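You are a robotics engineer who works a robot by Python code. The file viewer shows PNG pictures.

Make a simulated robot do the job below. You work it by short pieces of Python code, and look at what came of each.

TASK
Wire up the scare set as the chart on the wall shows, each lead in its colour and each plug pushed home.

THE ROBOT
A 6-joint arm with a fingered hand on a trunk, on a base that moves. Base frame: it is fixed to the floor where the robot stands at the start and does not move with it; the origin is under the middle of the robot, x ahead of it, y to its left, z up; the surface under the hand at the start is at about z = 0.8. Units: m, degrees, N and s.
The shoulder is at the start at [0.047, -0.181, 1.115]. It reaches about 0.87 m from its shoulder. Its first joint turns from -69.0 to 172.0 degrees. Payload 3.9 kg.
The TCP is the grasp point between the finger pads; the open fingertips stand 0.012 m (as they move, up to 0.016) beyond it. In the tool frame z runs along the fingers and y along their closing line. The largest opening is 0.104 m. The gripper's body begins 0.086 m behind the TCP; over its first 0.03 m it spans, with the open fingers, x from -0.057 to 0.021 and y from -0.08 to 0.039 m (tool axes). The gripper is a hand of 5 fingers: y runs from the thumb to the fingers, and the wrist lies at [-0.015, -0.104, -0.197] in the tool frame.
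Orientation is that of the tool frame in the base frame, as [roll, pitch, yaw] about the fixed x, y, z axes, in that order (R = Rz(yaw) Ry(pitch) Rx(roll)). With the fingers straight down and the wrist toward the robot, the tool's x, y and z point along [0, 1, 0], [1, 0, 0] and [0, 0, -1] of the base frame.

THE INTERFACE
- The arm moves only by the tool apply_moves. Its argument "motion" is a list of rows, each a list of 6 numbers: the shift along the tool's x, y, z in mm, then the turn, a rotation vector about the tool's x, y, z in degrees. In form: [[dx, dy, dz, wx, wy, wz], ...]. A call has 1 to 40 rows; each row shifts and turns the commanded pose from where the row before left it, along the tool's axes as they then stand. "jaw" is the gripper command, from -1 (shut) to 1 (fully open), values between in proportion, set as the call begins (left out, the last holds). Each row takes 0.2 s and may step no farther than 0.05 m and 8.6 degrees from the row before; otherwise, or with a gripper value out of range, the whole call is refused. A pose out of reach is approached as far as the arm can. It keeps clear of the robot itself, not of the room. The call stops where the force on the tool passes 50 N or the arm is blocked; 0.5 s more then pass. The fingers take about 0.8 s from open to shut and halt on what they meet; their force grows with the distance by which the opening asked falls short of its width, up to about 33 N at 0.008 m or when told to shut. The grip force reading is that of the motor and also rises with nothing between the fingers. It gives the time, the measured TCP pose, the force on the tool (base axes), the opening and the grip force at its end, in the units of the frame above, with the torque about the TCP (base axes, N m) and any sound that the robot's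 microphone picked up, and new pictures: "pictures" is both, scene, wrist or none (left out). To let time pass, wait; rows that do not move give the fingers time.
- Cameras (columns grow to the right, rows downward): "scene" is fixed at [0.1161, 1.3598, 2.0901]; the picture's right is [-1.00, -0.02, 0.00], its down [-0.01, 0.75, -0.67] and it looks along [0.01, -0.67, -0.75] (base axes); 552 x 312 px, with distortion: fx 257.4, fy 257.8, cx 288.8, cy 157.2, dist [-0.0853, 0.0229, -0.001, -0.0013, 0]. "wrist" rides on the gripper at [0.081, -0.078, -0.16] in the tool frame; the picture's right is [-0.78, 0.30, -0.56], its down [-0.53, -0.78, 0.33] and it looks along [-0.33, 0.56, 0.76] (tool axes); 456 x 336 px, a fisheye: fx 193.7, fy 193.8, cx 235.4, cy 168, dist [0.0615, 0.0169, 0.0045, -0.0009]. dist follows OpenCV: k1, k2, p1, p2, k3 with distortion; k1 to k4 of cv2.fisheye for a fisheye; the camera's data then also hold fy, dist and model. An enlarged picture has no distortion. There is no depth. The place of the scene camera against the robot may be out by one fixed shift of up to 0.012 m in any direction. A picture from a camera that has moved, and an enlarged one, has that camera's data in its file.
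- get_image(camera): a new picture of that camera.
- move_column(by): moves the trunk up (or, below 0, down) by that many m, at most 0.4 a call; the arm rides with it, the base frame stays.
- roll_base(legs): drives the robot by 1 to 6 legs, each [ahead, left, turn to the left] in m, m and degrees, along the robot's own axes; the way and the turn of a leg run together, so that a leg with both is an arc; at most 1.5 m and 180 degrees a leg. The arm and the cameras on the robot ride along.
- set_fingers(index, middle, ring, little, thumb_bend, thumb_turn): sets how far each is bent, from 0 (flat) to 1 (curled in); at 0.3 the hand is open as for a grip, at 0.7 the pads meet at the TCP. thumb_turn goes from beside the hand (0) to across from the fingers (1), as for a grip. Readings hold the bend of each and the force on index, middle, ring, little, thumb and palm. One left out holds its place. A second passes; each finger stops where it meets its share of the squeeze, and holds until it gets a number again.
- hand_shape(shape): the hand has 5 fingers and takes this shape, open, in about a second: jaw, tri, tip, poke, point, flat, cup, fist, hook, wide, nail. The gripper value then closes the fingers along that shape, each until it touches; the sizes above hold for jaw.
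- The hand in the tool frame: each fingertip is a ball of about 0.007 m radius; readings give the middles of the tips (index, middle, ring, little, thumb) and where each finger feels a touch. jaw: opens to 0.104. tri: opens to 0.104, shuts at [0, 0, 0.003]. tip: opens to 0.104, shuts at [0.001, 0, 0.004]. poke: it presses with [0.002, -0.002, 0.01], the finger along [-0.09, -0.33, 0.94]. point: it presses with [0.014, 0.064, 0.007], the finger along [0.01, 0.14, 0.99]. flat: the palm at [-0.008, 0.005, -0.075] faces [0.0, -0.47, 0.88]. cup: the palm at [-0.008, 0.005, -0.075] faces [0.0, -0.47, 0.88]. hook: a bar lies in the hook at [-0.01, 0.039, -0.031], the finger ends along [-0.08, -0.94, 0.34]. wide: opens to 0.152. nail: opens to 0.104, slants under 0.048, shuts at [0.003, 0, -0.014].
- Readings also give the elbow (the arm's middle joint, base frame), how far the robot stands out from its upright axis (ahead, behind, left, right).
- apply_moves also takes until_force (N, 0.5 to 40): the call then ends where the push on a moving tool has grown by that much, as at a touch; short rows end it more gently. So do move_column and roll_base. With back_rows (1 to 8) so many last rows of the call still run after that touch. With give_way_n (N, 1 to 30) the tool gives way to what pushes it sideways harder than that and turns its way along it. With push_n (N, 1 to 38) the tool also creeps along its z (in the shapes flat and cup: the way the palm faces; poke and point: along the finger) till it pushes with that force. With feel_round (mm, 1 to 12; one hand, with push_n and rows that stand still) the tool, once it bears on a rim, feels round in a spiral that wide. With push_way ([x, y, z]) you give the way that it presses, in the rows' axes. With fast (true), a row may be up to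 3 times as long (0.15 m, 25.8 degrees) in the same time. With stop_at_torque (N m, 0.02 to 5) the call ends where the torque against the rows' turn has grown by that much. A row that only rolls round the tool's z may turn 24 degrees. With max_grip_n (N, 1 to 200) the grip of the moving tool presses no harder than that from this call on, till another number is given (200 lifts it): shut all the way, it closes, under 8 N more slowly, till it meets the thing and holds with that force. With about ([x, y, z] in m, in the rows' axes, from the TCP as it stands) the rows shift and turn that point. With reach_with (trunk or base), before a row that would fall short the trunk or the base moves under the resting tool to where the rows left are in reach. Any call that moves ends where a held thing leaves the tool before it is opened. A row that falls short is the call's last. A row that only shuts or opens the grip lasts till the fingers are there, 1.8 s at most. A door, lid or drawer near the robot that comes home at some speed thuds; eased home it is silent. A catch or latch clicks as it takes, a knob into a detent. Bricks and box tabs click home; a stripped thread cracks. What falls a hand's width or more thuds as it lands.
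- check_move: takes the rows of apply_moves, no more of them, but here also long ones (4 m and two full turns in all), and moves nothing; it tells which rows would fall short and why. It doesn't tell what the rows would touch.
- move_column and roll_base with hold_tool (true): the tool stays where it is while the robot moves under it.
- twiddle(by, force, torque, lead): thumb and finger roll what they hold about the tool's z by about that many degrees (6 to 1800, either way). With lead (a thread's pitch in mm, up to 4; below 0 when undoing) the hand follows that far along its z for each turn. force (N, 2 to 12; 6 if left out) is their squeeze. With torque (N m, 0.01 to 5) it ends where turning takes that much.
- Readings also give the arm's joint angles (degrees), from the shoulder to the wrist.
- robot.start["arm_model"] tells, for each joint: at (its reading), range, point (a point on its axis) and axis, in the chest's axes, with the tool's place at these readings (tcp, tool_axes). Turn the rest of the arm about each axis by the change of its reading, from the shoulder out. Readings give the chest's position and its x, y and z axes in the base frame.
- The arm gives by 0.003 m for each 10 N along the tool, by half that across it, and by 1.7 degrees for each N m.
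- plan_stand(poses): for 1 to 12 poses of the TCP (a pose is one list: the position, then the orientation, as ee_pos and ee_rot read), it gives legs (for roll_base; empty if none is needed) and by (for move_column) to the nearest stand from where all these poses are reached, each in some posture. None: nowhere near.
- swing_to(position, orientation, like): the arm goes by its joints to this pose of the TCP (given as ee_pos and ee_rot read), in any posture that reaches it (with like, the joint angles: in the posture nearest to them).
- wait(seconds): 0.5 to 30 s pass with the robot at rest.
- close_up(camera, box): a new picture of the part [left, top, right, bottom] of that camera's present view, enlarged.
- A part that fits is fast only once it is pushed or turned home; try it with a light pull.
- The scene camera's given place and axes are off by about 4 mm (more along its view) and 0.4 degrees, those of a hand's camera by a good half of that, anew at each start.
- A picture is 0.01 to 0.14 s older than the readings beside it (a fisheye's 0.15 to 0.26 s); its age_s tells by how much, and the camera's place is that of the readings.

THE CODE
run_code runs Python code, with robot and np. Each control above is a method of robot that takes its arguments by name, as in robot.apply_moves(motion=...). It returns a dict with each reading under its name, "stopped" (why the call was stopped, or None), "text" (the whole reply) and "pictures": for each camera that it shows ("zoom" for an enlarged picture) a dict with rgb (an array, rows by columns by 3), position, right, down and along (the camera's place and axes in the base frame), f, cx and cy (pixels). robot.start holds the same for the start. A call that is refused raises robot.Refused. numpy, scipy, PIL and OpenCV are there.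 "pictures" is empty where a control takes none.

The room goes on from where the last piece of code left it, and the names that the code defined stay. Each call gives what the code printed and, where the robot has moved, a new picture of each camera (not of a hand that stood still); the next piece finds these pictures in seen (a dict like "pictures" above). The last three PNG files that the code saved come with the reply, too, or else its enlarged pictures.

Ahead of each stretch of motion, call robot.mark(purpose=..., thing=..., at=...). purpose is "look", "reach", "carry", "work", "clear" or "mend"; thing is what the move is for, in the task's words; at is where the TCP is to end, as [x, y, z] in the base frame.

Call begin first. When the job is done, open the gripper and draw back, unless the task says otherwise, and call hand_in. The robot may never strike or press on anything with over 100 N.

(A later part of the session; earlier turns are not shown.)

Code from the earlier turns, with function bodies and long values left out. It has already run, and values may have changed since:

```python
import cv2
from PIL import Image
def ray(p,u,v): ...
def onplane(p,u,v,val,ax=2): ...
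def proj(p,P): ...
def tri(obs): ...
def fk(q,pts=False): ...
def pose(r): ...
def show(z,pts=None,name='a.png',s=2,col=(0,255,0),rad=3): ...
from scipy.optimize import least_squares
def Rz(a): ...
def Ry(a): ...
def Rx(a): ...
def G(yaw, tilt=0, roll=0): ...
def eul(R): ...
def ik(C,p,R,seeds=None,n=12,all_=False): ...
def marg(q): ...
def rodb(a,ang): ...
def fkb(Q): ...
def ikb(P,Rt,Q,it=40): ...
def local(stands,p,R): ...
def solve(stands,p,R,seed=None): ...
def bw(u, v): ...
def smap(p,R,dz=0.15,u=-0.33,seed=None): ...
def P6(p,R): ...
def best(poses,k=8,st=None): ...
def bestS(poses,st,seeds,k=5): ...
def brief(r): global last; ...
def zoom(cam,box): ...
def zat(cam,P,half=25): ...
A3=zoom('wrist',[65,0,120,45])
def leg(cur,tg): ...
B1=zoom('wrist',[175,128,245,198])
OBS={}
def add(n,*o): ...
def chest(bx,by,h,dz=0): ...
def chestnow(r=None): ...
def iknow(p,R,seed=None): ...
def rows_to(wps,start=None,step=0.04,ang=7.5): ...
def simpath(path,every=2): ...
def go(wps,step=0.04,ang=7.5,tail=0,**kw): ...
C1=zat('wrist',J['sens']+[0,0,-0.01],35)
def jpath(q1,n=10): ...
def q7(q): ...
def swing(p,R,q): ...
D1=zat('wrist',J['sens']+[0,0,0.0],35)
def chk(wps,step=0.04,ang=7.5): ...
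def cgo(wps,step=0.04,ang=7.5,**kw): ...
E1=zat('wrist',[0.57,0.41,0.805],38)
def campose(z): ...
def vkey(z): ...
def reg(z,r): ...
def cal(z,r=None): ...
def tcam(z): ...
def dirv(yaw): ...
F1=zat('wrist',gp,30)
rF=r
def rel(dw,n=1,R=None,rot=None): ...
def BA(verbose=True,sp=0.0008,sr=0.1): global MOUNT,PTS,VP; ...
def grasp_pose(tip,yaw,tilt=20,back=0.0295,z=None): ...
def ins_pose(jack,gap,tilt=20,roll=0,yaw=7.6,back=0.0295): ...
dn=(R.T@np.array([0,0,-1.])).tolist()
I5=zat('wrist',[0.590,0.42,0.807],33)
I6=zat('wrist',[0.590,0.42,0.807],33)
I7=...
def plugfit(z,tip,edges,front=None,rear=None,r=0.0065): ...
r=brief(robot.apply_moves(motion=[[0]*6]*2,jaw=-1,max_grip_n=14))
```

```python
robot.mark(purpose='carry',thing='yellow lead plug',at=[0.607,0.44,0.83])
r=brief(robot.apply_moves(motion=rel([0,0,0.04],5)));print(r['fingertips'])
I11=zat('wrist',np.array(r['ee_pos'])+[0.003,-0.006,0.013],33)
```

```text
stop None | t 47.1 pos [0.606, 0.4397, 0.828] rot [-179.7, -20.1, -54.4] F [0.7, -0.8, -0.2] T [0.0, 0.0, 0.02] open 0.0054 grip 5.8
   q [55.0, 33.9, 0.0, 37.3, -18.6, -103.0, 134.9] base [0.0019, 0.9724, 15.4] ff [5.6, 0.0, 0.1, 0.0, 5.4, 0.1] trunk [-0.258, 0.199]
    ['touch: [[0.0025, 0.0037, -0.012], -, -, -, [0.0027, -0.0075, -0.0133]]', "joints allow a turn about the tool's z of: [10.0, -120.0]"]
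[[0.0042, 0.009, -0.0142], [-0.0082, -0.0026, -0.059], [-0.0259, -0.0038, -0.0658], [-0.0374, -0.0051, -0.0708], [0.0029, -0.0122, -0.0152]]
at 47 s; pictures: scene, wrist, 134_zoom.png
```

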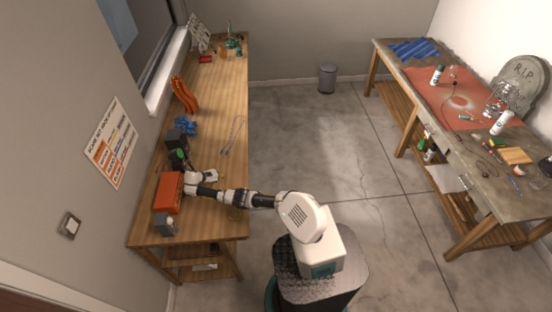

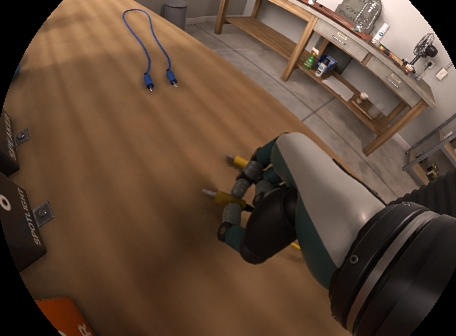

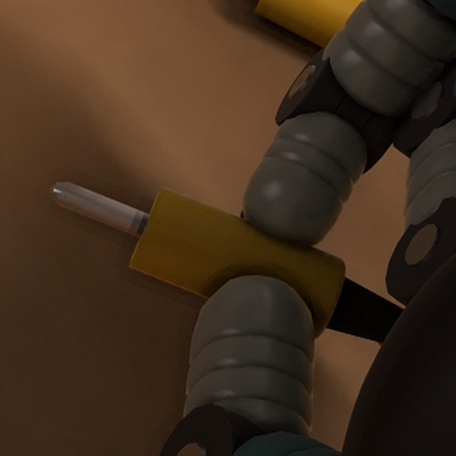

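```python
PN=np.array([0.0035,-0.0017,-0.012])
pS,RS=ins_pose(PTS['sens'],0.03,roll=15,yaw=8.0,back=0.031)
wps=[([0.64,0.58,0.86],G(-15,20,8)),(pS,RS)]
rows,path=rows_to(wps,step=0.03,ang=6);simpath(path,2)
robot.mark(purpose='carry',thing='yellow lead plug',at=pS.tolist())
r=cgo(wps,step=0.03,ang=6);print(r['fingertips']);rJ=r
tipw=np.array(r['ee_pos'])+0.03*dirv(8)+[0,0,0.012]
J1=zat('wrist',tipw-0.012*dirv(8),26);J2=zat('wrist',PTS['sens'],30);J3=zat('scene',tipw,23)
```

```text
0 [0.611 0.46  0.833] [  50.   34.   46.  -16. -105.  131.] 0.0 elbow z 0.975
2 [0.621 0.5   0.842] [  44.   33.   62.  -13. -108.  124.] 0.0 elbow z 0.949
4 [0.63  0.54  0.851] [  40.   32.   73.  -11. -108.  117.] 0.0 elbow z 0.933
6 [0.64 0.58 0.86] [  38.   30.   81.   -8. -107.  110.] 0.0 elbow z 0.923
8 [0.651 0.635 0.854] [  39.   24.   83.  -11. -107.  106.] 0.0 elbow z 0.913
10 [0.662 0.689 0.849] [  40.   18.   83.  -13. -105.  102.] 0.0 elbow z 0.907
12 [0.672 0.744 0.843] [  42.   12.   82.  -15. -103.   98.] 0.0 elbow z 0.905
13 [0.678 0.771 0.84 ] [  42.   10.   81.  -16. -101.   96.] 0.0 elbow z 0.906
stop None | t 50.8 pos [0.6761, 0.7711, 0.8401] rot [-163.8, -19.1, 2.4] F [0.1, -0.1, -0.5] T [0.01, 0.02, 0.0] open 0.0054 grip 6.5
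   q [42.3, 9.4, 0.0, 81.6, -16.4, -102.1, 96.2] base [0.0019, 0.9724, 15.4] ff [5.8, 0.0, 0.0, 0.1, 5.2, 0.0] trunk [-0.258, 0.199]
    ['touch: [[0.0028, 0.0038, -0.012], -, -, -, [0.0025, -0.007, -0.0131]]', "joints allow a turn about the tool's z of: [30.0, -220.0]"]
   err mm [-1.6  0.2  0.2] deg [ 0.26  0.2  -0.12]
[[0.0042, 0.009, -0.0142], [-0.0082, -0.0026, -0.059], [-0.0259, -0.0038, -0.0658], [-0.0374, -0.0051, -0.0708], [0.0029, -0.0122, -0.0152]]
at 51 s; pictures: scene, wrist, 139_zoom.png, 141_zoom.png, 143_zoom.png
```

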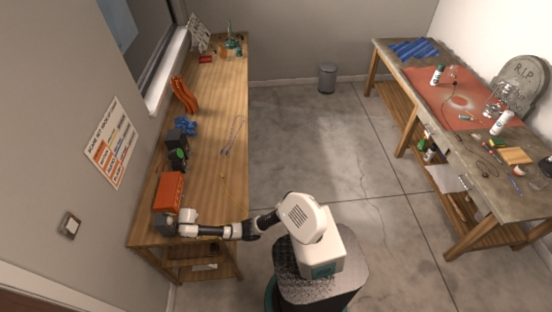

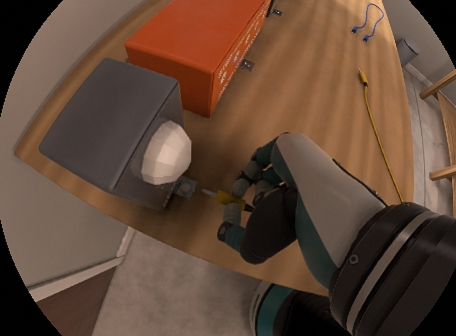

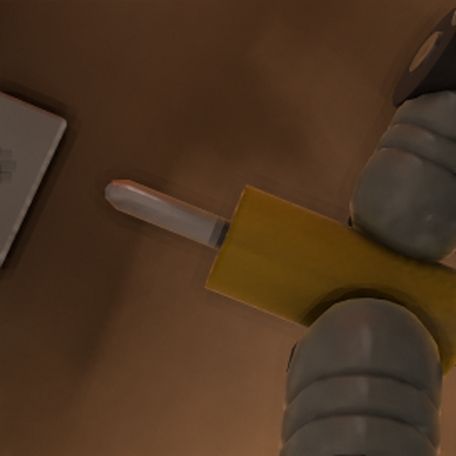

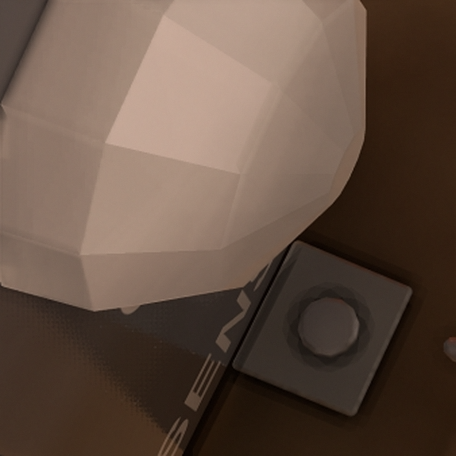

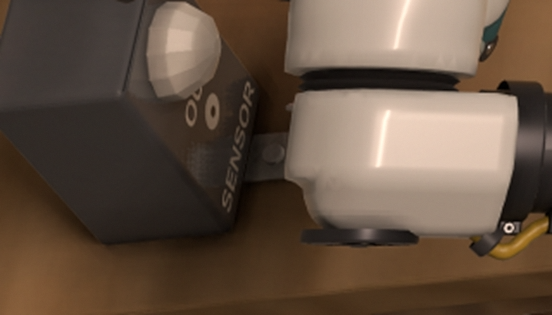

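```python
J4=zat('wrist',PTS['ctltab'],25);J5=zat('wrist',tipw-0.022*dirv(8),30)
from scipy import ndimage as ndi
def body_edges(z,col):
    im=z['rgb'].astype(float);im=cv2.GaussianBlur(im,(0,0),0.8)
    R_,G_,B_=im[...,0],im[...,1],im[...,2];s=im.sum(2)+12
    if col=='y': f=(G_-B_)/s; th=None
    elif col=='b': f=(B_-R_)/s
    else: f=(R_-G_)/s
    return f
f=body_edges(J5,'y');print(f.min(),f.max())
Image.fromarray(np.hstack([J5['rgb'],np.dstack([np.clip(f/f.max()*255,0,255).astype(np.uint8)]*3)])).save('a.png')
Image.fromarray(J4['rgb']).save('b.png')
```

```text
-0.019724352109701793 0.3385514611717811
at 51 s; pictures: a.png, b.png
```

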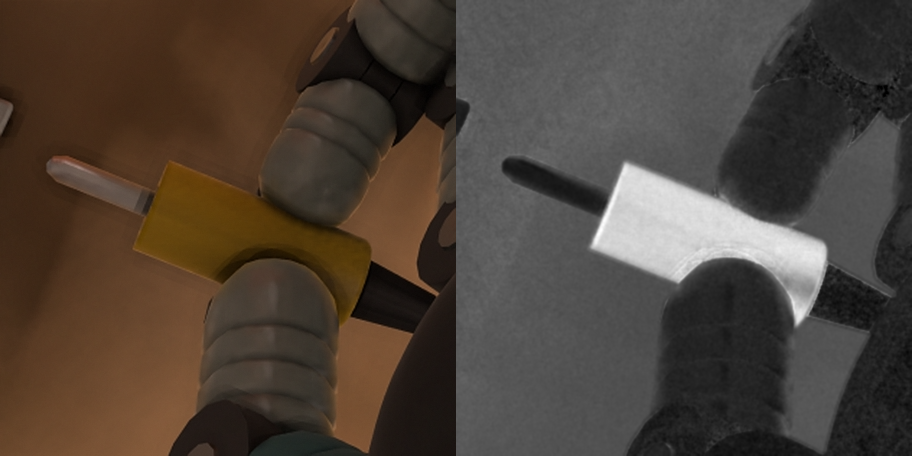

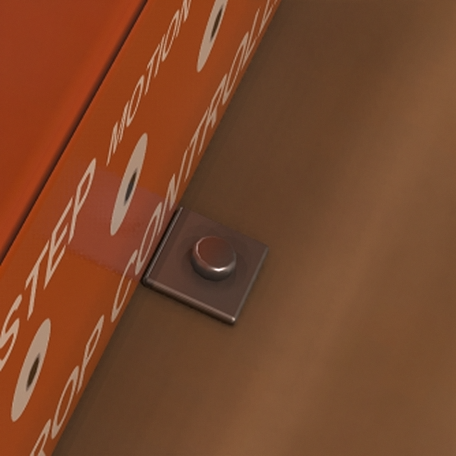

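```python
TH=np.linspace(0,2*np.pi,360,endpoint=False)
def rays(z,uv):
    d=np.c_[(uv[:,0]-z['cx'])/z['f'],(uv[:,1]-z['cy'])/z['f'],np.ones(len(uv))]@np.array([z['right'],z['down'],z['along']])
    return np.array(z['position']),d/np.linalg.norm(d,axis=1,keepdims=True)
def sd_cyl(o,D,c,a,L,r):
    e1=a-(D@a)[:,None]*D;s=np.linalg.norm(e1,axis=1);e1/=s[:,None];e2=np.cross(D,e1)
    w=o-c;x=e1@w;y=e2@w
    na=s[:,None]*np.cos(TH)[None]
    h=L/2*np.abs(na)+r*np.sqrt(np.maximum(1-na**2,0))
    return (x[:,None]*np.cos(TH)+y[:,None]*np.sin(TH)-h).max(1)
def sd_caps(o,D,p0,p1,r):
    a=p1-p0;L=np.linalg.norm(a);a=a/L
    e1=a-(D@a)[:,None]*D;s=np.linalg.norm(e1,axis=1);e1/=s[:,None];e2=np.cross(D,e1)
    w=o-p0;x=e1@w;y=e2@w
    return np.hypot(x-np.clip(x,0,L*s),y)-r
def contour(mask,seed,S):
    lab,n=ndi.label(mask);l=lab[int(seed[1]*S),int(seed[0]*S)]
    if l==0: return np.zeros((0,2))
    m=ndi.binary_fill_holes(lab==l).astype(np.uint8)
    c=max(cv2.findContours(m,cv2.RETR_EXTERNAL,cv2.CHAIN_APPROX_NONE)[0],key=len)[:,0].astype(float)
    return (c[::6]+0.5)/S-0.5
def chroma(z):
    im=cv2.GaussianBlur(z['rgb'].astype(float),(0,0),0.7);return im/(im.sum(2,keepdims=True)+10)
DIM=dict(r=0.0065,L=0.028,rp=0.00175,Lp=0.014)
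def plug_edges(z,front,a):
    # front: centre of body's front face, a: axis (in z's frame)
    ch=chroma(z);S=3
    def samp(P):
        u,v=proj(z,P);return np.median(ch[int(v)-2:int(v)+3,int(u)-2:int(u)+3].reshape(-1,3),0),(u,v)
    side=np.cross(a,front-z['position']);side/=np.linalg.norm(side)
    cb,sb=samp(front-0.005*a);cp,sp_=samp(front+0.008*a);cg=0.5*(samp(front+0.007*a+0.007*side)[0]+samp(front+0.007*a-0.007*side)[0])
    def fe(c1): 
        w=(c1-cg);return cv2.resize(((ch-cg)@w/(w@w)),None,fx=S,fy=S,interpolation=cv2.INTER_CUBIC)
    fb=fe(cb);fp=fe(cp)
    eb=contour(fb>0.5,sb,S);ep=contour(fp>0.5,sp_,S)
    return eb,ep
def fitplug(z,front,a,fix=None,free_dim=False,name='a.png',prior=None,edges=None):
    front=np.array(front,float);a=np.array(a,float)/np.linalg.norm(a)
    eb,ep=edges if edges is not None else plug_edges(z,front,a)
    o,Db=rays(z,eb);_,Dp=rays(z,ep)
    b1=np.cross(a,[0,0,1.]);b1/=np.linalg.norm(b1);b2=np.cross(a,b1)
    def un(x):
        aa=a+b1*x[3]*0.01+b2*x[4]*0.01;aa/=np.linalg.norm(aa);d=dict(DIM)
        if free_dim:
            for i,k in enumerate(['r','L','rp','Lp']): d[k]+=x[5+i]*1e-3
        return front+x[:3]*1e-3,aa,d
    def parts(x):
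        f,aa,d=un(x)
        return sd_cyl(o,Db,f-aa*d['L']/2,aa,d['L'],d['r'])*1e3,sd_caps(o,Dp,f,f+aa*(d['Lp']-d['rp']),d['rp'])*1e3
    x=np.zeros(9 if free_dim else 5)
    for sc in (0.6,0.2,0.07):
        def res(x):
            rb,rp=parts(x);f,aa,d=un(x);ex=[] if prior is None else prior(f,aa)
            ro=lambda r_: np.sign(r_)*np.sqrt(r_**2/(1+(r_/sc)**2))/0.25
            return np.r_[ro(rb),ro(rp),ex,x*1e-3]
        s=least_squares(res,x);x=s.x
    f,aa,d=un(x);rb,rp=parts(x)
    im=cv2.resize(z['rgb'],None,fx=2,fy=2,interpolation=cv2.INTER_CUBIC)
    for e,r_ in((eb,rb),(ep,rp)):
        for (u,v),q in zip(e,r_): cv2.circle(im,(int(2*u+.5),int(2*v+.5)),1,(0,255,0) if abs(q)<0.12 else (255,0,255),-1)
    for P in (f,f+aa*d['Lp'],f-aa*d['L']): cv2.circle(im,tuple(int(2*t+.5) for t in proj(z,P)),4,(0,255,255),1)
    if name: Image.fromarray(im).save(name)
    print('front',f,'tip',f+aa*d['Lp'],'axis',aa,'inl',(abs(rb)<0.12).sum(),len(rb),(abs(rp)<0.12).sum(),len(rp),d if free_dim else '')
    return f,aa,d
aB=dirv(-59.7)
fitplug(cal(E1),PTS['yBtip']-0.0125*aB,aB,free_dim=True,prior=lambda f,a:[(f[2]-0.8065)*1e4,a[2]*1e3])
aA=dirv(-59)
fitplug(cal(F1,rF),PTS['yAtip']-0.0115*aA,aA,free_dim=True,prior=lambda f,a:[(f[2]-0.8065)*1e4,a[2]*1e3],name='b.png')
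a20=np.array([np.cos(np.radians(20)),0,np.sin(np.radians(20))])
fitplug(tcam(J5),[0.0195,-0.0017,-0.006],a20,name='c.png');
```

```text
front [0.5588 0.3919 0.8065] tip [0.5654 0.3798 0.8065] axis [ 0.4785 -0.8781 -0.    ] inl 67 216 32 56 {'r': np.float64(0.006309342415555816), 'L': np.float64(0.028010055808905615), 'rp': np.float64(0.0013747688816914943), 'Lp': np.float64(0.013788208001400648)}
front [0.5941 0.4133 0.8065] tip [0.6002 0.4014 0.8065] axis [ 0.455  -0.8905 -0.    ] inl 105 428 39 89 {'r': np.float64(0.0069546382979797814), 'L': np.float64(0.027178390642959353), 'rp': np.float64(0.0013881422413125552), 'Lp': np.float64(0.013402941830039341)}
front [ 0.0189 -0.0019 -0.003 ] tip [ 0.0319 -0.0018  0.0019] axis [0.9343 0.0054 0.3564] inl 141 356 40 117
at 51 s; pictures: a.png, b.png, c.png
```

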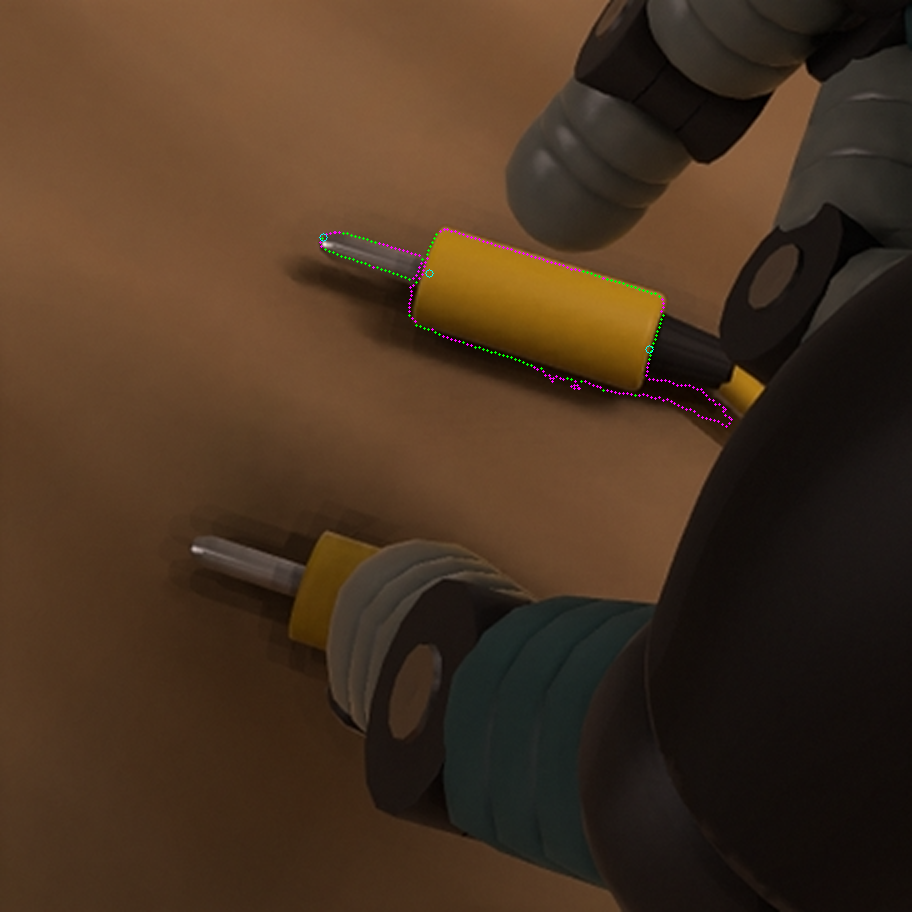

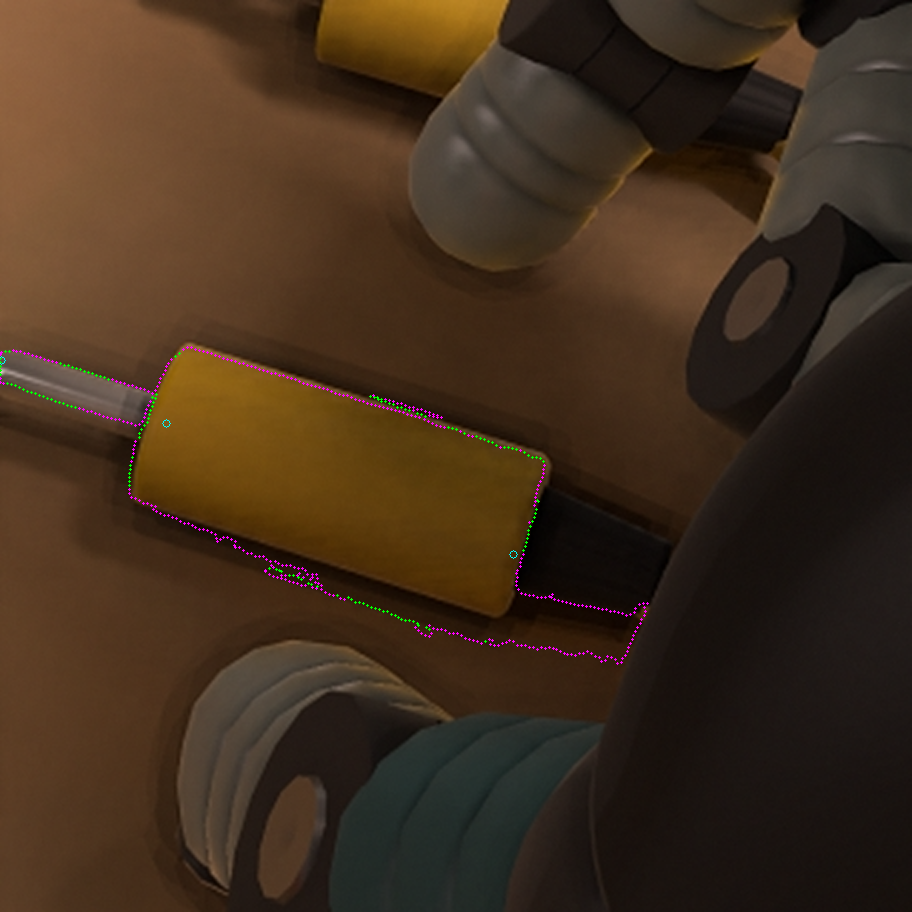

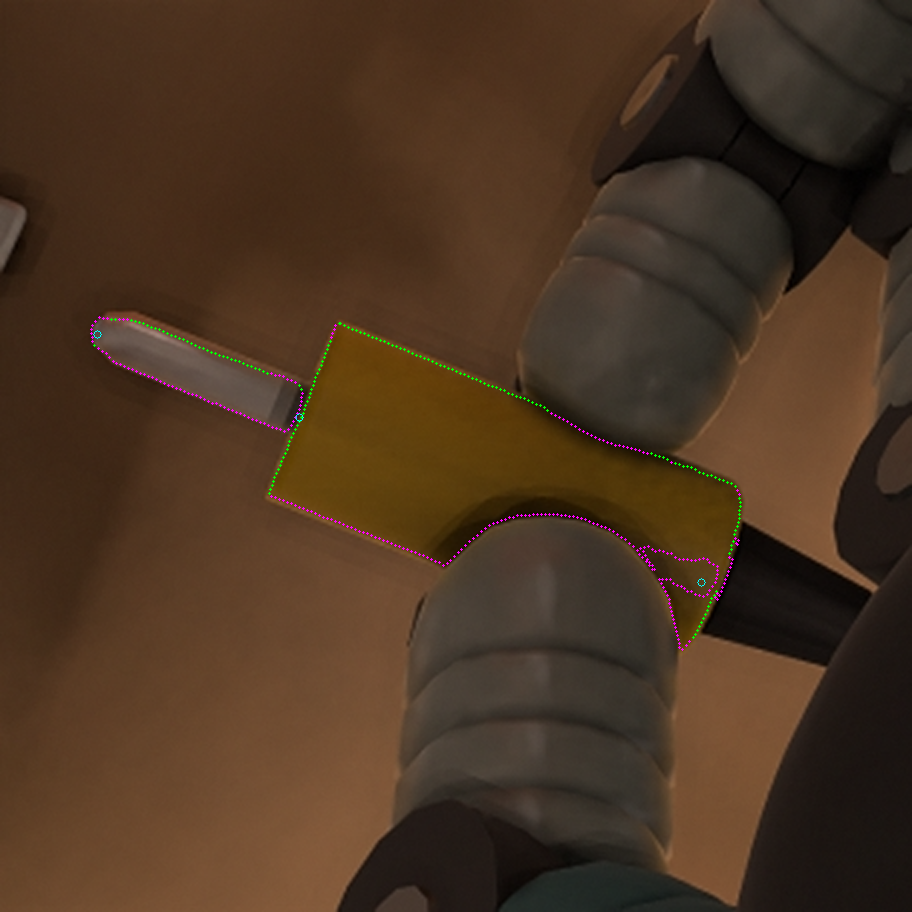

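```python
DIM.update(r=0.0059,L=0.028,rp=0.0015,Lp=0.014)
def pinch_prior(r):
    ft=np.array(r['fingertips']);m=0.5*(ft[0]+ft[4])
    def pr(f,a):
        c=f+a*((m-f)@a);return [(c[1]-(m[1]+0.0002))/0.0003]
    return pr
f,a,_=fitplug(tcam(J5),[0.0189,-0.0019,-0.003],a20,name='a.png',prior=pinch_prior(rJ))
print('pitch',np.degrees(np.arctan2(a[2],a[0])),'at pinch',f-a*(f[0]-0.0025)/a[0])
f2,a2,_=fitplug(tcam(J5),[0.0189,-0.0019,-0.003],a20,name=None)
reg(J1,rJ);add('senstab',(J2,329,326));add('ctltab',(J4,214,252));add('MOTION',(J4,129.5,184));add('STEP',(J4,31,371))
BA(['sens','senstab','MOTION','STEP','ctltab'])
p,R=VP[vkey(J1)]
tip=p+R@(f+a*0.014);print('TCP',p,'tip',tip,'axis',R@a,'jack-tip (bench)',Rz(-8)@(PTS['sens']-tip))
print('faces yaw: ctl',np.degrees(np.arctan2(*(PTS['STEP']-PTS['STEADY'])[[1,0]]))-90)
for n in('sens','spot','spk'): print(n,np.degrees(np.arctan2(*(PTS[n]-PTS[n+'tab'])[[1,0]])))
add('sensTR',(A3,261,35),(B1,316,156),(C1,401,131),(D1,144,45));add('sensTL',(B1,174,35),(C1,208,55))
BA(['sensTR','sensTL']);print(np.degrees(np.arctan2(*(PTS['sensTL']-PTS['sensTR'])[[1,0]]))-90)
```

```text
front [ 0.019  -0.0017 -0.0036] tip [ 0.0321 -0.0019  0.0014] axis [ 0.9353 -0.016   0.3536] inl 110 367 75 117 
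pitch 20.707917057089116 at pinch [ 0.0025 -0.0014 -0.0098]
front [ 0.0179 -0.001  -0.0025] tip [ 0.0315 -0.002   0.001 ] axis [ 0.9658 -0.0692  0.2498] inl 130 367 67 117 
mount [-2.35  0.72 -0.62 -0.25  0.18 -0.17] +- [0.6  0.65 0.82 0.09 0.07 0.08] rms 0.82 worst [('spottab', 4, 2.1), ('spottab', 5, 2.0), ('yAtip', 1, 1.9)]
sens [0.739  0.7776 0.8526] [0.9 0.6 1.5]
senstab [0.7273 0.776  0.807 ] [0.7 0.6 1.5]
STEP [0.7567 0.649  0.8518] [0.7 0.6 1.2]
MOTION [0.7627 0.604  0.8517] [0.7 0.6 1.2]
ctltab [0.7571 0.5581 0.8062] [0.6 0.7 1.3]
TCP [0.6755 0.7719 0.8391] tip [0.7059 0.7754 0.8488] axis [ 0.9878  0.1553 -0.0099] jack-tip (bench) [ 0.0331 -0.0024  0.0038]
faces yaw: ctl 7.69369797777901
sens 7.995266307380461
spot 8.199281479554696
spk 8.666594857687986
mount [-2.32  0.72 -0.6  -0.25  0.17 -0.17] +- [0.59 0.65 0.82 0.09 0.07 0.08] rms 0.8 worst [('spottab', 4, 2.1), ('spottab', 5, 2.0), ('yAtip', 1, 1.9)]
sensTR [0.7467 0.7429 0.9385] [0.9 0.6 1.4]
sensTL [0.7106 0.8079 0.9702] [16.7  2.6 20.1]
29.10607472364346
at 51 s; pictures: a.png
```

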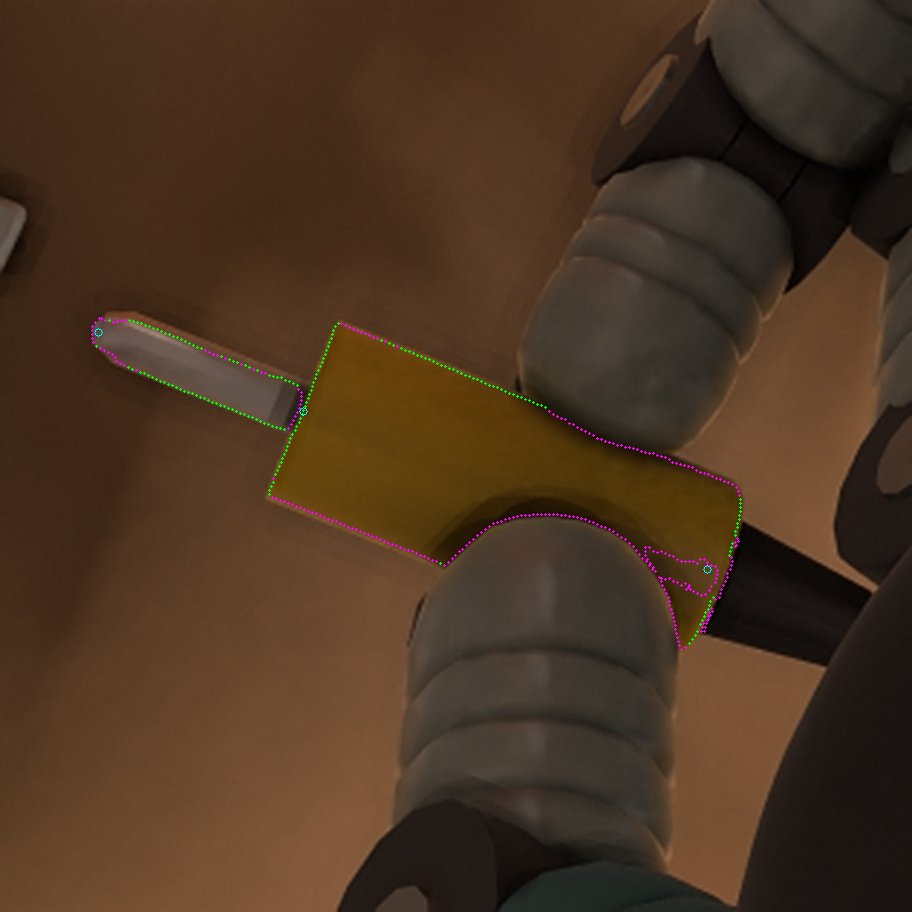

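```python
del OBS['sensTL']
BN=Rz(8.0)
robot.mark(purpose='carry',thing='yellow lead plug',at=(np.array(last['ee_pos'])+BN@[0.028,-0.0024,0.003]).tolist())
r=brief(robot.apply_moves(motion=rel(BN@[0.028,-0.0024,0.003],3)+[[0]*6]));rK=r
K1=zat('wrist',PTS['sens']-0.02*dirv(8),30);K2=zat('scene',PTS['sens']+[0,-0.01,0.01],12)
```

```text
stop None | t 51.9 pos [0.7051, 0.7712, 0.8411] rot [-163.8, -19.1, 2.4] F [-0.5, 1.0, 0.1] T [0.0, 0.0, -0.03] open 0.0054 grip 6.5
   q [47.6, 9.5, 0.0, 72.5, -16.4, -98.2, 96.4] base [0.0019, 0.9724, 15.3] ff [5.7, 0.0, 0.0, 0.0, 5.3, 0.0] trunk [-0.258, 0.199]
    ['touch: [[0.0029, 0.0041, -0.0118], -, -, -, [0.003, -0.0073, -0.013]]', "joints allow a turn about the tool's z of: [60.0, -190.0]"]
at 52 s; pictures: scene, wrist, 151_zoom.png, 153_zoom.png
```

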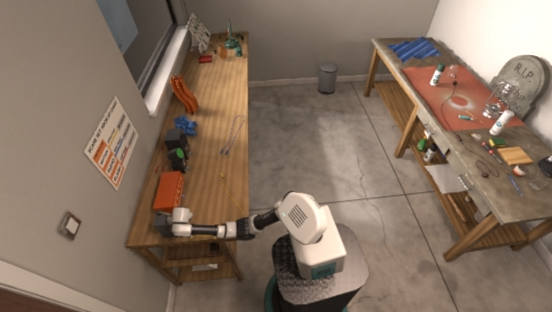

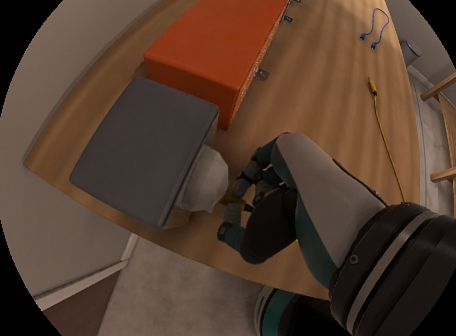

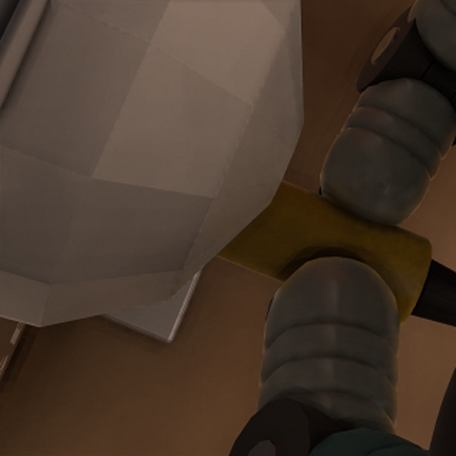

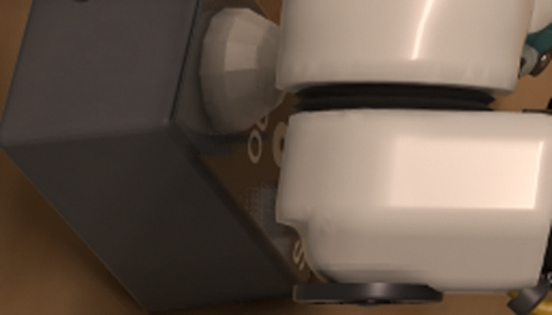

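```python
def bench(r,ref): return (BN.T@(np.array(r['ee_pos'])-np.array(ref['ee_pos']))*1000).round(1),(BN.T@np.array(r['contact_force'])).round(1)
robot.mark(purpose='work',thing='yellow plug into SENSOR jack',at=(np.array(last['ee_pos'])+BN@[0.019,0,0]).tolist())
r=brief(robot.apply_moves(motion=rel(BN@[0.018,0,0],12),until_force=2.5));print(bench(r,rK),r['fingertips'])
K3=zat('wrist',PTS['sens']-0.015*dirv(8),30)
```

```text
stop stopped in row 6: the force on the tool changed by as much as was asked; the commanded pose now lies on the row's line, as far along as the tool got | t 53.6 pos [0.7107, 0.7725, 0.8428] rot [-163.8, -19.1, 2.4] F [-1.5, -0.2, -0.2] T [0.0, -0.01, 0.0] open 0.0053 grip 8.3
   q [48.5, 9.2, 0.0, 70.9, -16.7, -97.4, 96.6] base [0.0019, 0.9724, 15.4] ff [6.9, 0.1, 0.0, 0.0, 6.4, 0.0] trunk [-0.258, 0.199]
    ['touch: [[0.0021, 0.0038, -0.0112], -, -, -, [0.0023, -0.0068, -0.012]]', "joints allow a turn about the tool's z of: [60.0, -180.0]"]
(array([5.7, 0.5, 1.7]), array([-1.5,  0. , -0.2])) [[0.0042, 0.009, -0.0142], [-0.0082, -0.0026, -0.059], [-0.0259, -0.0038, -0.0658], [-0.0374, -0.0051, -0.0708], [0.0029, -0.0122, -0.0152]]
at 54 s; pictures: scene, wrist, 157_zoom.png
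```

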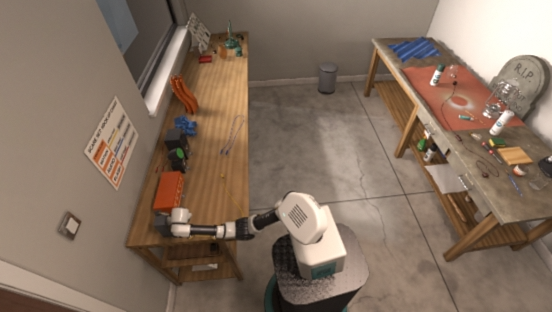

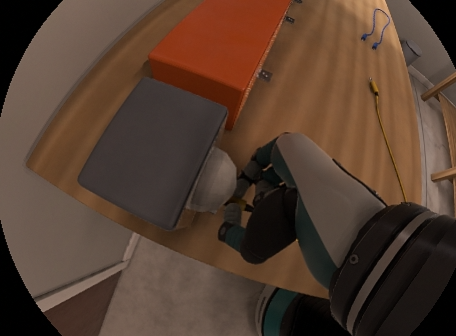

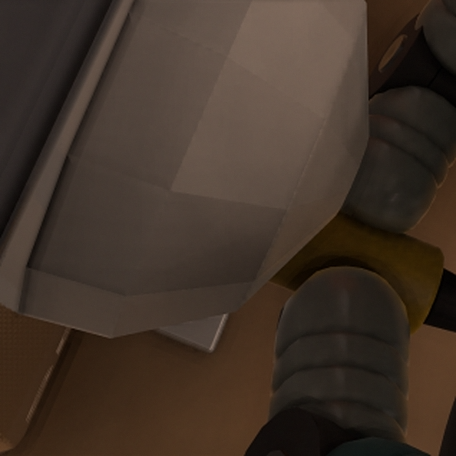

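```python
rL=last
def way(): return (pose(last)[1].T@BN[:,0]).tolist()
r=brief(robot.apply_moves(motion=[[0]*6]*6,push_n=4,push_way=way()));print(bench(r,rK),r['fingertips'])
K4=zat('wrist',PTS['sens']-0.015*dirv(8),30)
```

```text
stop None | t 55.1 pos [0.711, 0.7729, 0.8427] rot [-163.8, -19.1, 2.4] F [-4.4, -0.6, -0.4] T [-0.03, -0.02, 0.01] open 0.0054 grip 13.8
   q [48.6, 9.2, 0.0, 70.7, -16.7, -97.3, 96.7] base [0.0019, 0.9724, 15.4] ff [11.4, 0.0, 0.1, 0.0, 11.6, 0.1] trunk [-0.258, 0.199]
    ['mean force: [-2.82, -0.33, 0.01]', 'touch: [[0.0021, 0.0044, -0.0103], -, -, -, [0.004, -0.0066, -0.0113]]', "joints allow a turn about the tool's z of: [60.0, -180.0]"]
(array([6.1, 0.9, 1.6]), array([-4.4,  0. , -0.4])) [[0.0042, 0.009, -0.0142], [-0.0082, -0.0026, -0.059], [-0.0259, -0.0038, -0.0658], [-0.0374, -0.0051, -0.0708], [0.0029, -0.0122, -0.0152]]
at 55 s; pictures: scene, wrist, 161_zoom.png
```

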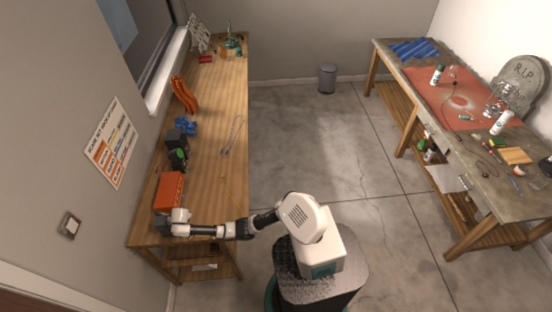

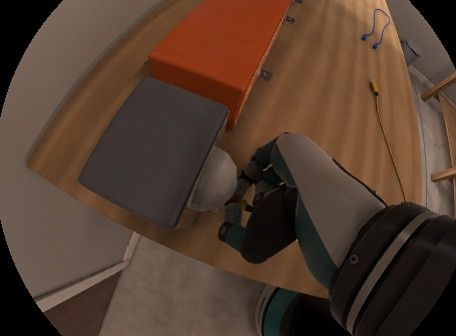

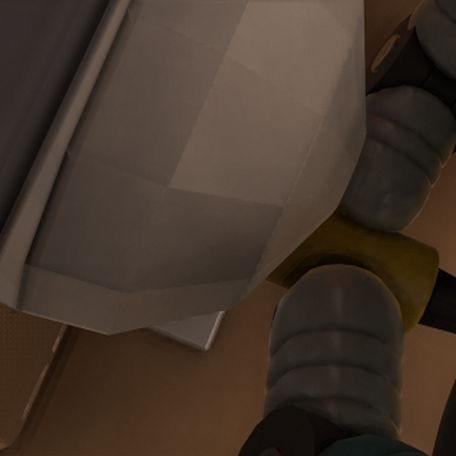

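```python
r=brief(robot.apply_moves(motion=[[0]*6]*3,push_n=8,push_way=way(),feel_round=3,max_grip_n=20));print(bench(r,rK),r['fingertips'])
K5=zat('wrist',PTS['sens']-0.015*dirv(8),30)
```

```text
stop stopped in row 3: the held thing left the tool; the commanded pose is now the measured one | t 69.3 pos [0.7174, 0.7694, 0.8427] rot [-163.9, -20.3, 2.6] F [0.9, 0.2, -0.5] T [0.01, -0.02, -0.02] open 0.0001 grip 19.2
   q [48.7, 9.6, 0.0, 70.1, -16.5, -95.6, 96.9] base [0.0019, 0.9724, 15.4] ff [0.0, 0.0, 0.0, 0.0, 0.1, 0.0] trunk [-0.258, 0.199]
    ['mean force: [-5.05, -0.64, -0.3]', "joints allow a turn about the tool's z of: [60.0, -180.0]", 'the tool went since the first touch: [0.0061, -0.0033, -0.0001]']
(array([11.9, -3.5,  1.6]), array([ 0.9,  0.1, -0.5])) [[0.0055, 0.0027, -0.0153], [-0.0082, -0.0026, -0.059], [-0.0259, -0.0038, -0.0658], [-0.0374, -0.0051, -0.0708], [0.0048, -0.0076, -0.0161]]
at 69 s; pictures: scene, wrist, 165_zoom.png
```

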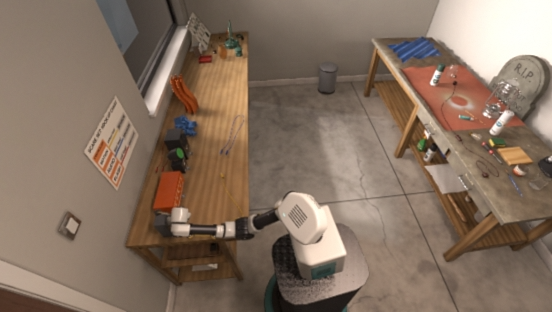

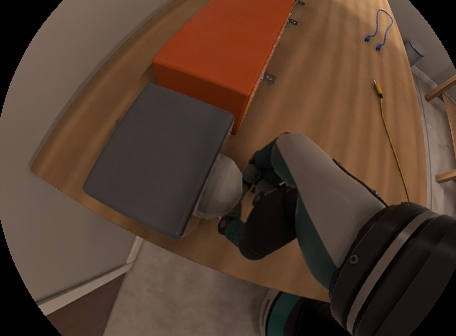

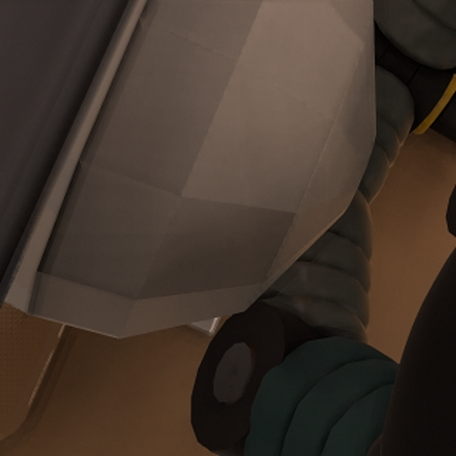

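```python
robot.mark(purpose='mend',thing='yellow lead plug',at=[0.64,0.755,0.875])
r=cgo([([0.685,0.765,0.85],G(8,20,12)),([0.64,0.755,0.875],G(8,20,0))],step=0.025,jaw=-0.55);rM=r
M1=zat('wrist',[0.70,0.76,0.81],55);M2=zat('scene',[0.66,0.72,0.81],45)
```

```text
stop None | t 70.9 pos [0.6382, 0.7543, 0.8749] rot [-179.8, -20.0, 8.0] F [0.3, -0.6, 0.1] T [-0.03, -0.04, 0.03] open 0.023 grip 0.1
   q [37.9, 5.0, 0.0, 90.6, -35.5, -103.8, 87.3] base [0.0019, 0.9724, 15.4] ff [0.1, 0.0, 0.0, 0.1, 0.1, 0.0] trunk [-0.258, 0.199]
    ["joints allow a turn about the tool's z of: [20.0, -200.0]"]
   err mm [-1.8 -0.7 -0.1] deg [0.19 0.03 0.07]
at 71 s; pictures: scene, wrist, 170_zoom.png, 172_zoom.png
```

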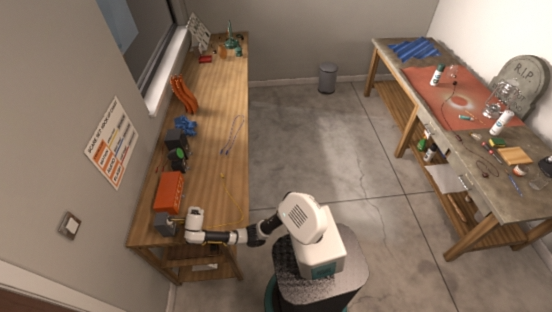

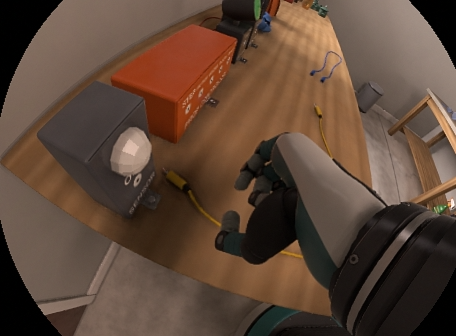

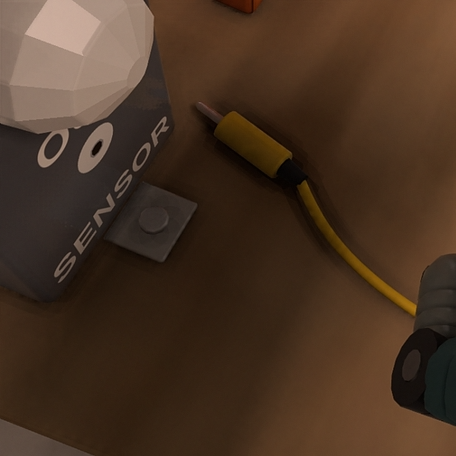

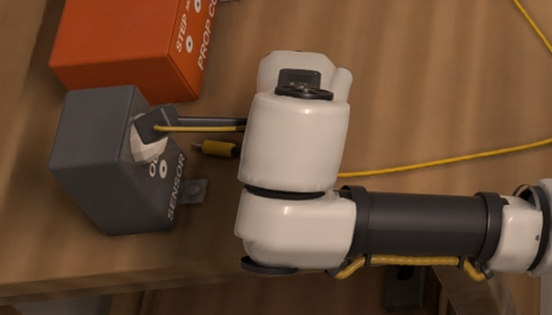

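```python
M3=zat('wrist',[0.72,0.735,0.806],22);M4=zat('wrist',PTS['sens']+[-0.005,0,-0.02],25);M5=zat('wrist',PTS['AUDIO']+[0,0.02,-0.01],30)
```

```text
at 71 s; pictures: 175_zoom.png, 177_zoom.png, 179_zoom.png
```

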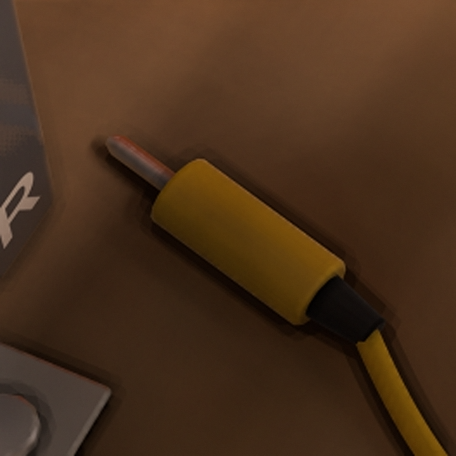

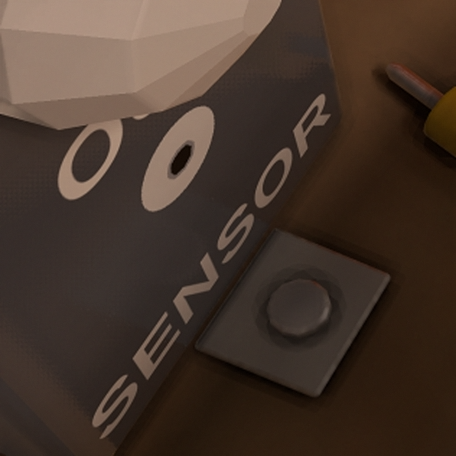

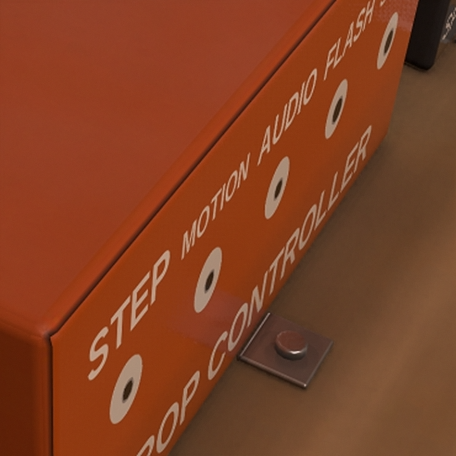

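```python
reg(M3,rM)
add('sens',(M4,179.5,159));add('senstab',(M4,299,305));add('ctltab',(M5,291,341))
add('STEP',(M5,127,389));add('MOTION',(M5,208.5,279));add('AUDIO',(M5,277.5,187));add('FLASH',(M5,337,108));add('STEADY',(M5,388.5,40))
BA(['sens','senstab','MOTION','STEP','ctltab','yBtip'])
z=cal(M3)
t=onplane(z,111,141,0.8063);fr=onplane(z,178,189,0.8063);b=onplane(z,322,293,0.8063);tl=onplane(z,372,332,0.8063)
print(t,fr,b,tl,np.linalg.norm(t-fr),np.linalg.norm(fr-b),np.degrees(np.arctan2(*(t-tl)[[1,0]])))
print('tip rel. sensor jack',BN.T@(t-PTS['sens']))
z=cal(M4);n=BN[:,0]
def onface(z,u,v,P):
    o,d=ray(z,u,v);return BN.T@(o+d*((P-o)@n)/(d@n)-P)*1000
for uv in [(208,106),(150,211),(190,141),(172,177),(187,145),(175,174)]: print(onface(z,*uv,PTS['sens']))
```

```text
mount [-2.14  0.93 -0.62 -0.23  0.17 -0.16] +- [0.58 0.62 0.81 0.09 0.07 0.07] rms 0.77 worst [('spottab', 4, 2.1), ('spottab', 5, 2.0), ('yAtip', 1, 1.9)]
sens [0.7392 0.7777 0.8523] [0.8 0.6 1.4]
senstab [0.7273 0.7759 0.8069] [0.7 0.5 1.4]
STEP [0.7567 0.6489 0.8517] [0.6 0.6 1.2]
MOTION [0.7628 0.6039 0.8516] [0.6 0.6 1.2]
yBtip [0.5655 0.3814 0.8067] [0.5 0.7 1.1]
ctltab [0.7571 0.558  0.8062] [0.6 0.7 1.2]
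[0.7433 0.731  0.8063] [0.7302 0.7324 0.8063] [0.7024 0.7353 0.8063] [0.6926 0.7367 0.8063] 0.013140953904623883 0.027966262178810358 -6.389959787540146
tip rel. sensor jack [-0.0024 -0.0468 -0.046 ]
[-0.     -7.6454  2.7554]
[ 0.      7.603  -2.5792]
[-0.     -2.6953  0.5924]
[ 0.      2.2731 -1.7514]
[ 0.     -1.9904  0.6018]
[ 0.      1.6436 -1.9676]
at 71 s; pictures: none, as the robot has not moved
```

```python
PG=np.array([0.0025,-0.0015,-0.015])   # middle of the tips in nail shape
def gpose(tipc,yaw,tilt=26,back=0.028,z=0.809,hyaw=None):
    c=np.array(tipc)-back*dirv(yaw);c[2]=z;R=G(yaw if hyaw is None else hyaw,tilt);return c-R@PG,R
gp,gR=gpose(t,-6.4,hyaw=-5.5)
robot.mark(purpose='mend',thing='yellow lead plug',at=gp.tolist())
r=cgo([(gp+[-0.012,0,0.04],gR),(gp+[0,0,0.010],gR,0.015)],step=0.03,jaw=-0.55,tail=1);print(r['fingertips']);rN=r
N1=zat('wrist',t-0.018*dirv(-6.4),33)
```

```text
stop None | t 72.4 pos [0.7208, 0.7328, 0.8024] rot [179.8, -26.1, -5.6] F [-0.2, 0.3, 0.6] T [0.02, 0.0, 0.01] open 0.023 grip 0.0
   q [47.4, 6.1, 0.0, 56.2, -38.5, -86.8, 114.7] base [0.0019, 0.9724, 15.4] ff [0.1, 0.0, 0.0, 0.0, 0.0, 0.0] trunk [-0.258, 0.199]
    ["joints allow a turn about the tool's z of: [50.0, -220.0]"]
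   err mm [ 1.1  0.6 -2. ] deg [-0.19 -0.08 -0.19]
[[0.0021, 0.019, -0.0145], [-0.0089, -0.0039, -0.0483], [-0.0245, -0.007, -0.0555], [-0.0361, -0.0097, -0.0624], [0.0023, -0.0196, -0.0151]]
at 72 s; pictures: scene, wrist, 183_zoom.png
```

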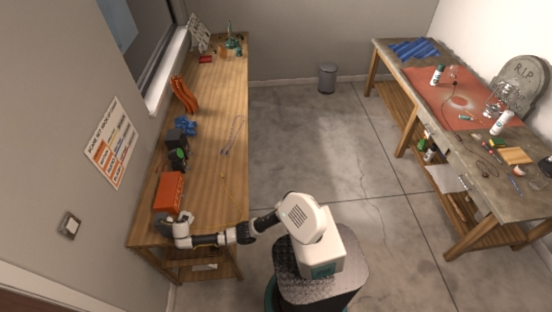

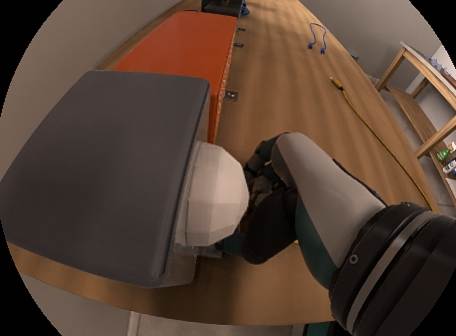

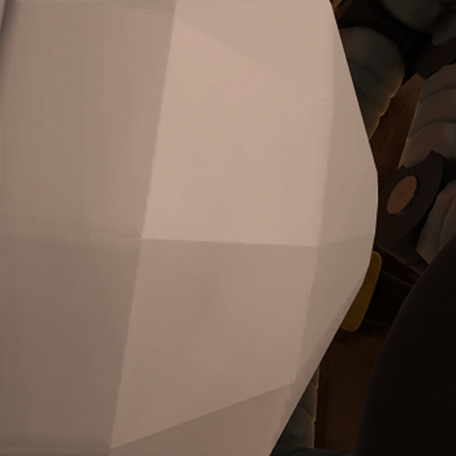

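```python
def down_touch(d=0.014,n=9,f=3.0):
    r=brief(robot.apply_moves(motion=rel([0,0,-d],n),until_force=f));print(r['fingertips']);return r
def shut():
    dn=(pose(last)[1].T@np.array([0,0,-1.])).tolist()
    r=brief(robot.apply_moves(motion=[[0]*6]*2,jaw=-1,max_grip_n=5,push_n=4,push_way=dn));print(r['fingertips']);return r
r=down_touch()
ff=r['finger forces']
if r['stopped'] and r['ee_pos'][2]<0.797: r=shut()
```

```text
stop stopped in row 9: the force on the tool changed by as much as was asked; the commanded pose now lies on the row's line, as far along as the tool got | t 74.7 pos [0.7202, 0.733, 0.7947] rot [-180.0, -26.0, -5.6] F [-0.2, 0.1, 1.5] T [0.03, 0.0, 0.01] open 0.023 grip 0.0
   q [47.1, 6.1, 0.0, 55.1, -38.5, -85.6, 115.6] base [0.0019, 0.9724, 15.3] ff [0.1, 0.0, 0.0, 0.0, 0.7, 0.0] trunk [-0.258, 0.199]
    ['touch: [-, -, -, -, [-0.0009, -0.0221, -0.0066]]', "joints allow a turn about the tool's z of: [50.0, -220.0]"]
[[0.0021, 0.019, -0.0145], [-0.0089, -0.0039, -0.0483], [-0.0245, -0.007, -0.0555], [-0.0361, -0.0097, -0.0624], [0.0033, -0.0205, -0.0154]]
stop None | t 76.2 pos [0.7213, 0.7331, 0.7937] rot [179.9, -26.1, -5.6] F [1.2, 1.0, 3.8] T [0.03, 0.01, 0.01] open 0.0072 grip 4.9
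   q [47.0, 6.1, 0.0, 55.1, -38.6, -85.5, 115.7] base [0.0019, 0.9724, 15.4] ff [5.9, 0.0, 0.0, 0.0, 5.8, 0.0] trunk [-0.258, 0.199]
    ['mean force: [0.3, -0.35, 3.44]', 'touch: [[0.002, 0.0058, -0.0117], -, -, -, [0.0012, -0.0096, -0.013]]', "joints allow a turn about the tool's z of: [50.0, -220.0]"]
[[0.003, 0.0069, -0.0139], [-0.0086, -0.0041, -0.0494], [-0.0255, -0.0072, -0.0577], [-0.0364, -0.0077, -0.0639], [0.0034, -0.0146, -0.015]]
at 76 s; pictures: scene, wrist
```

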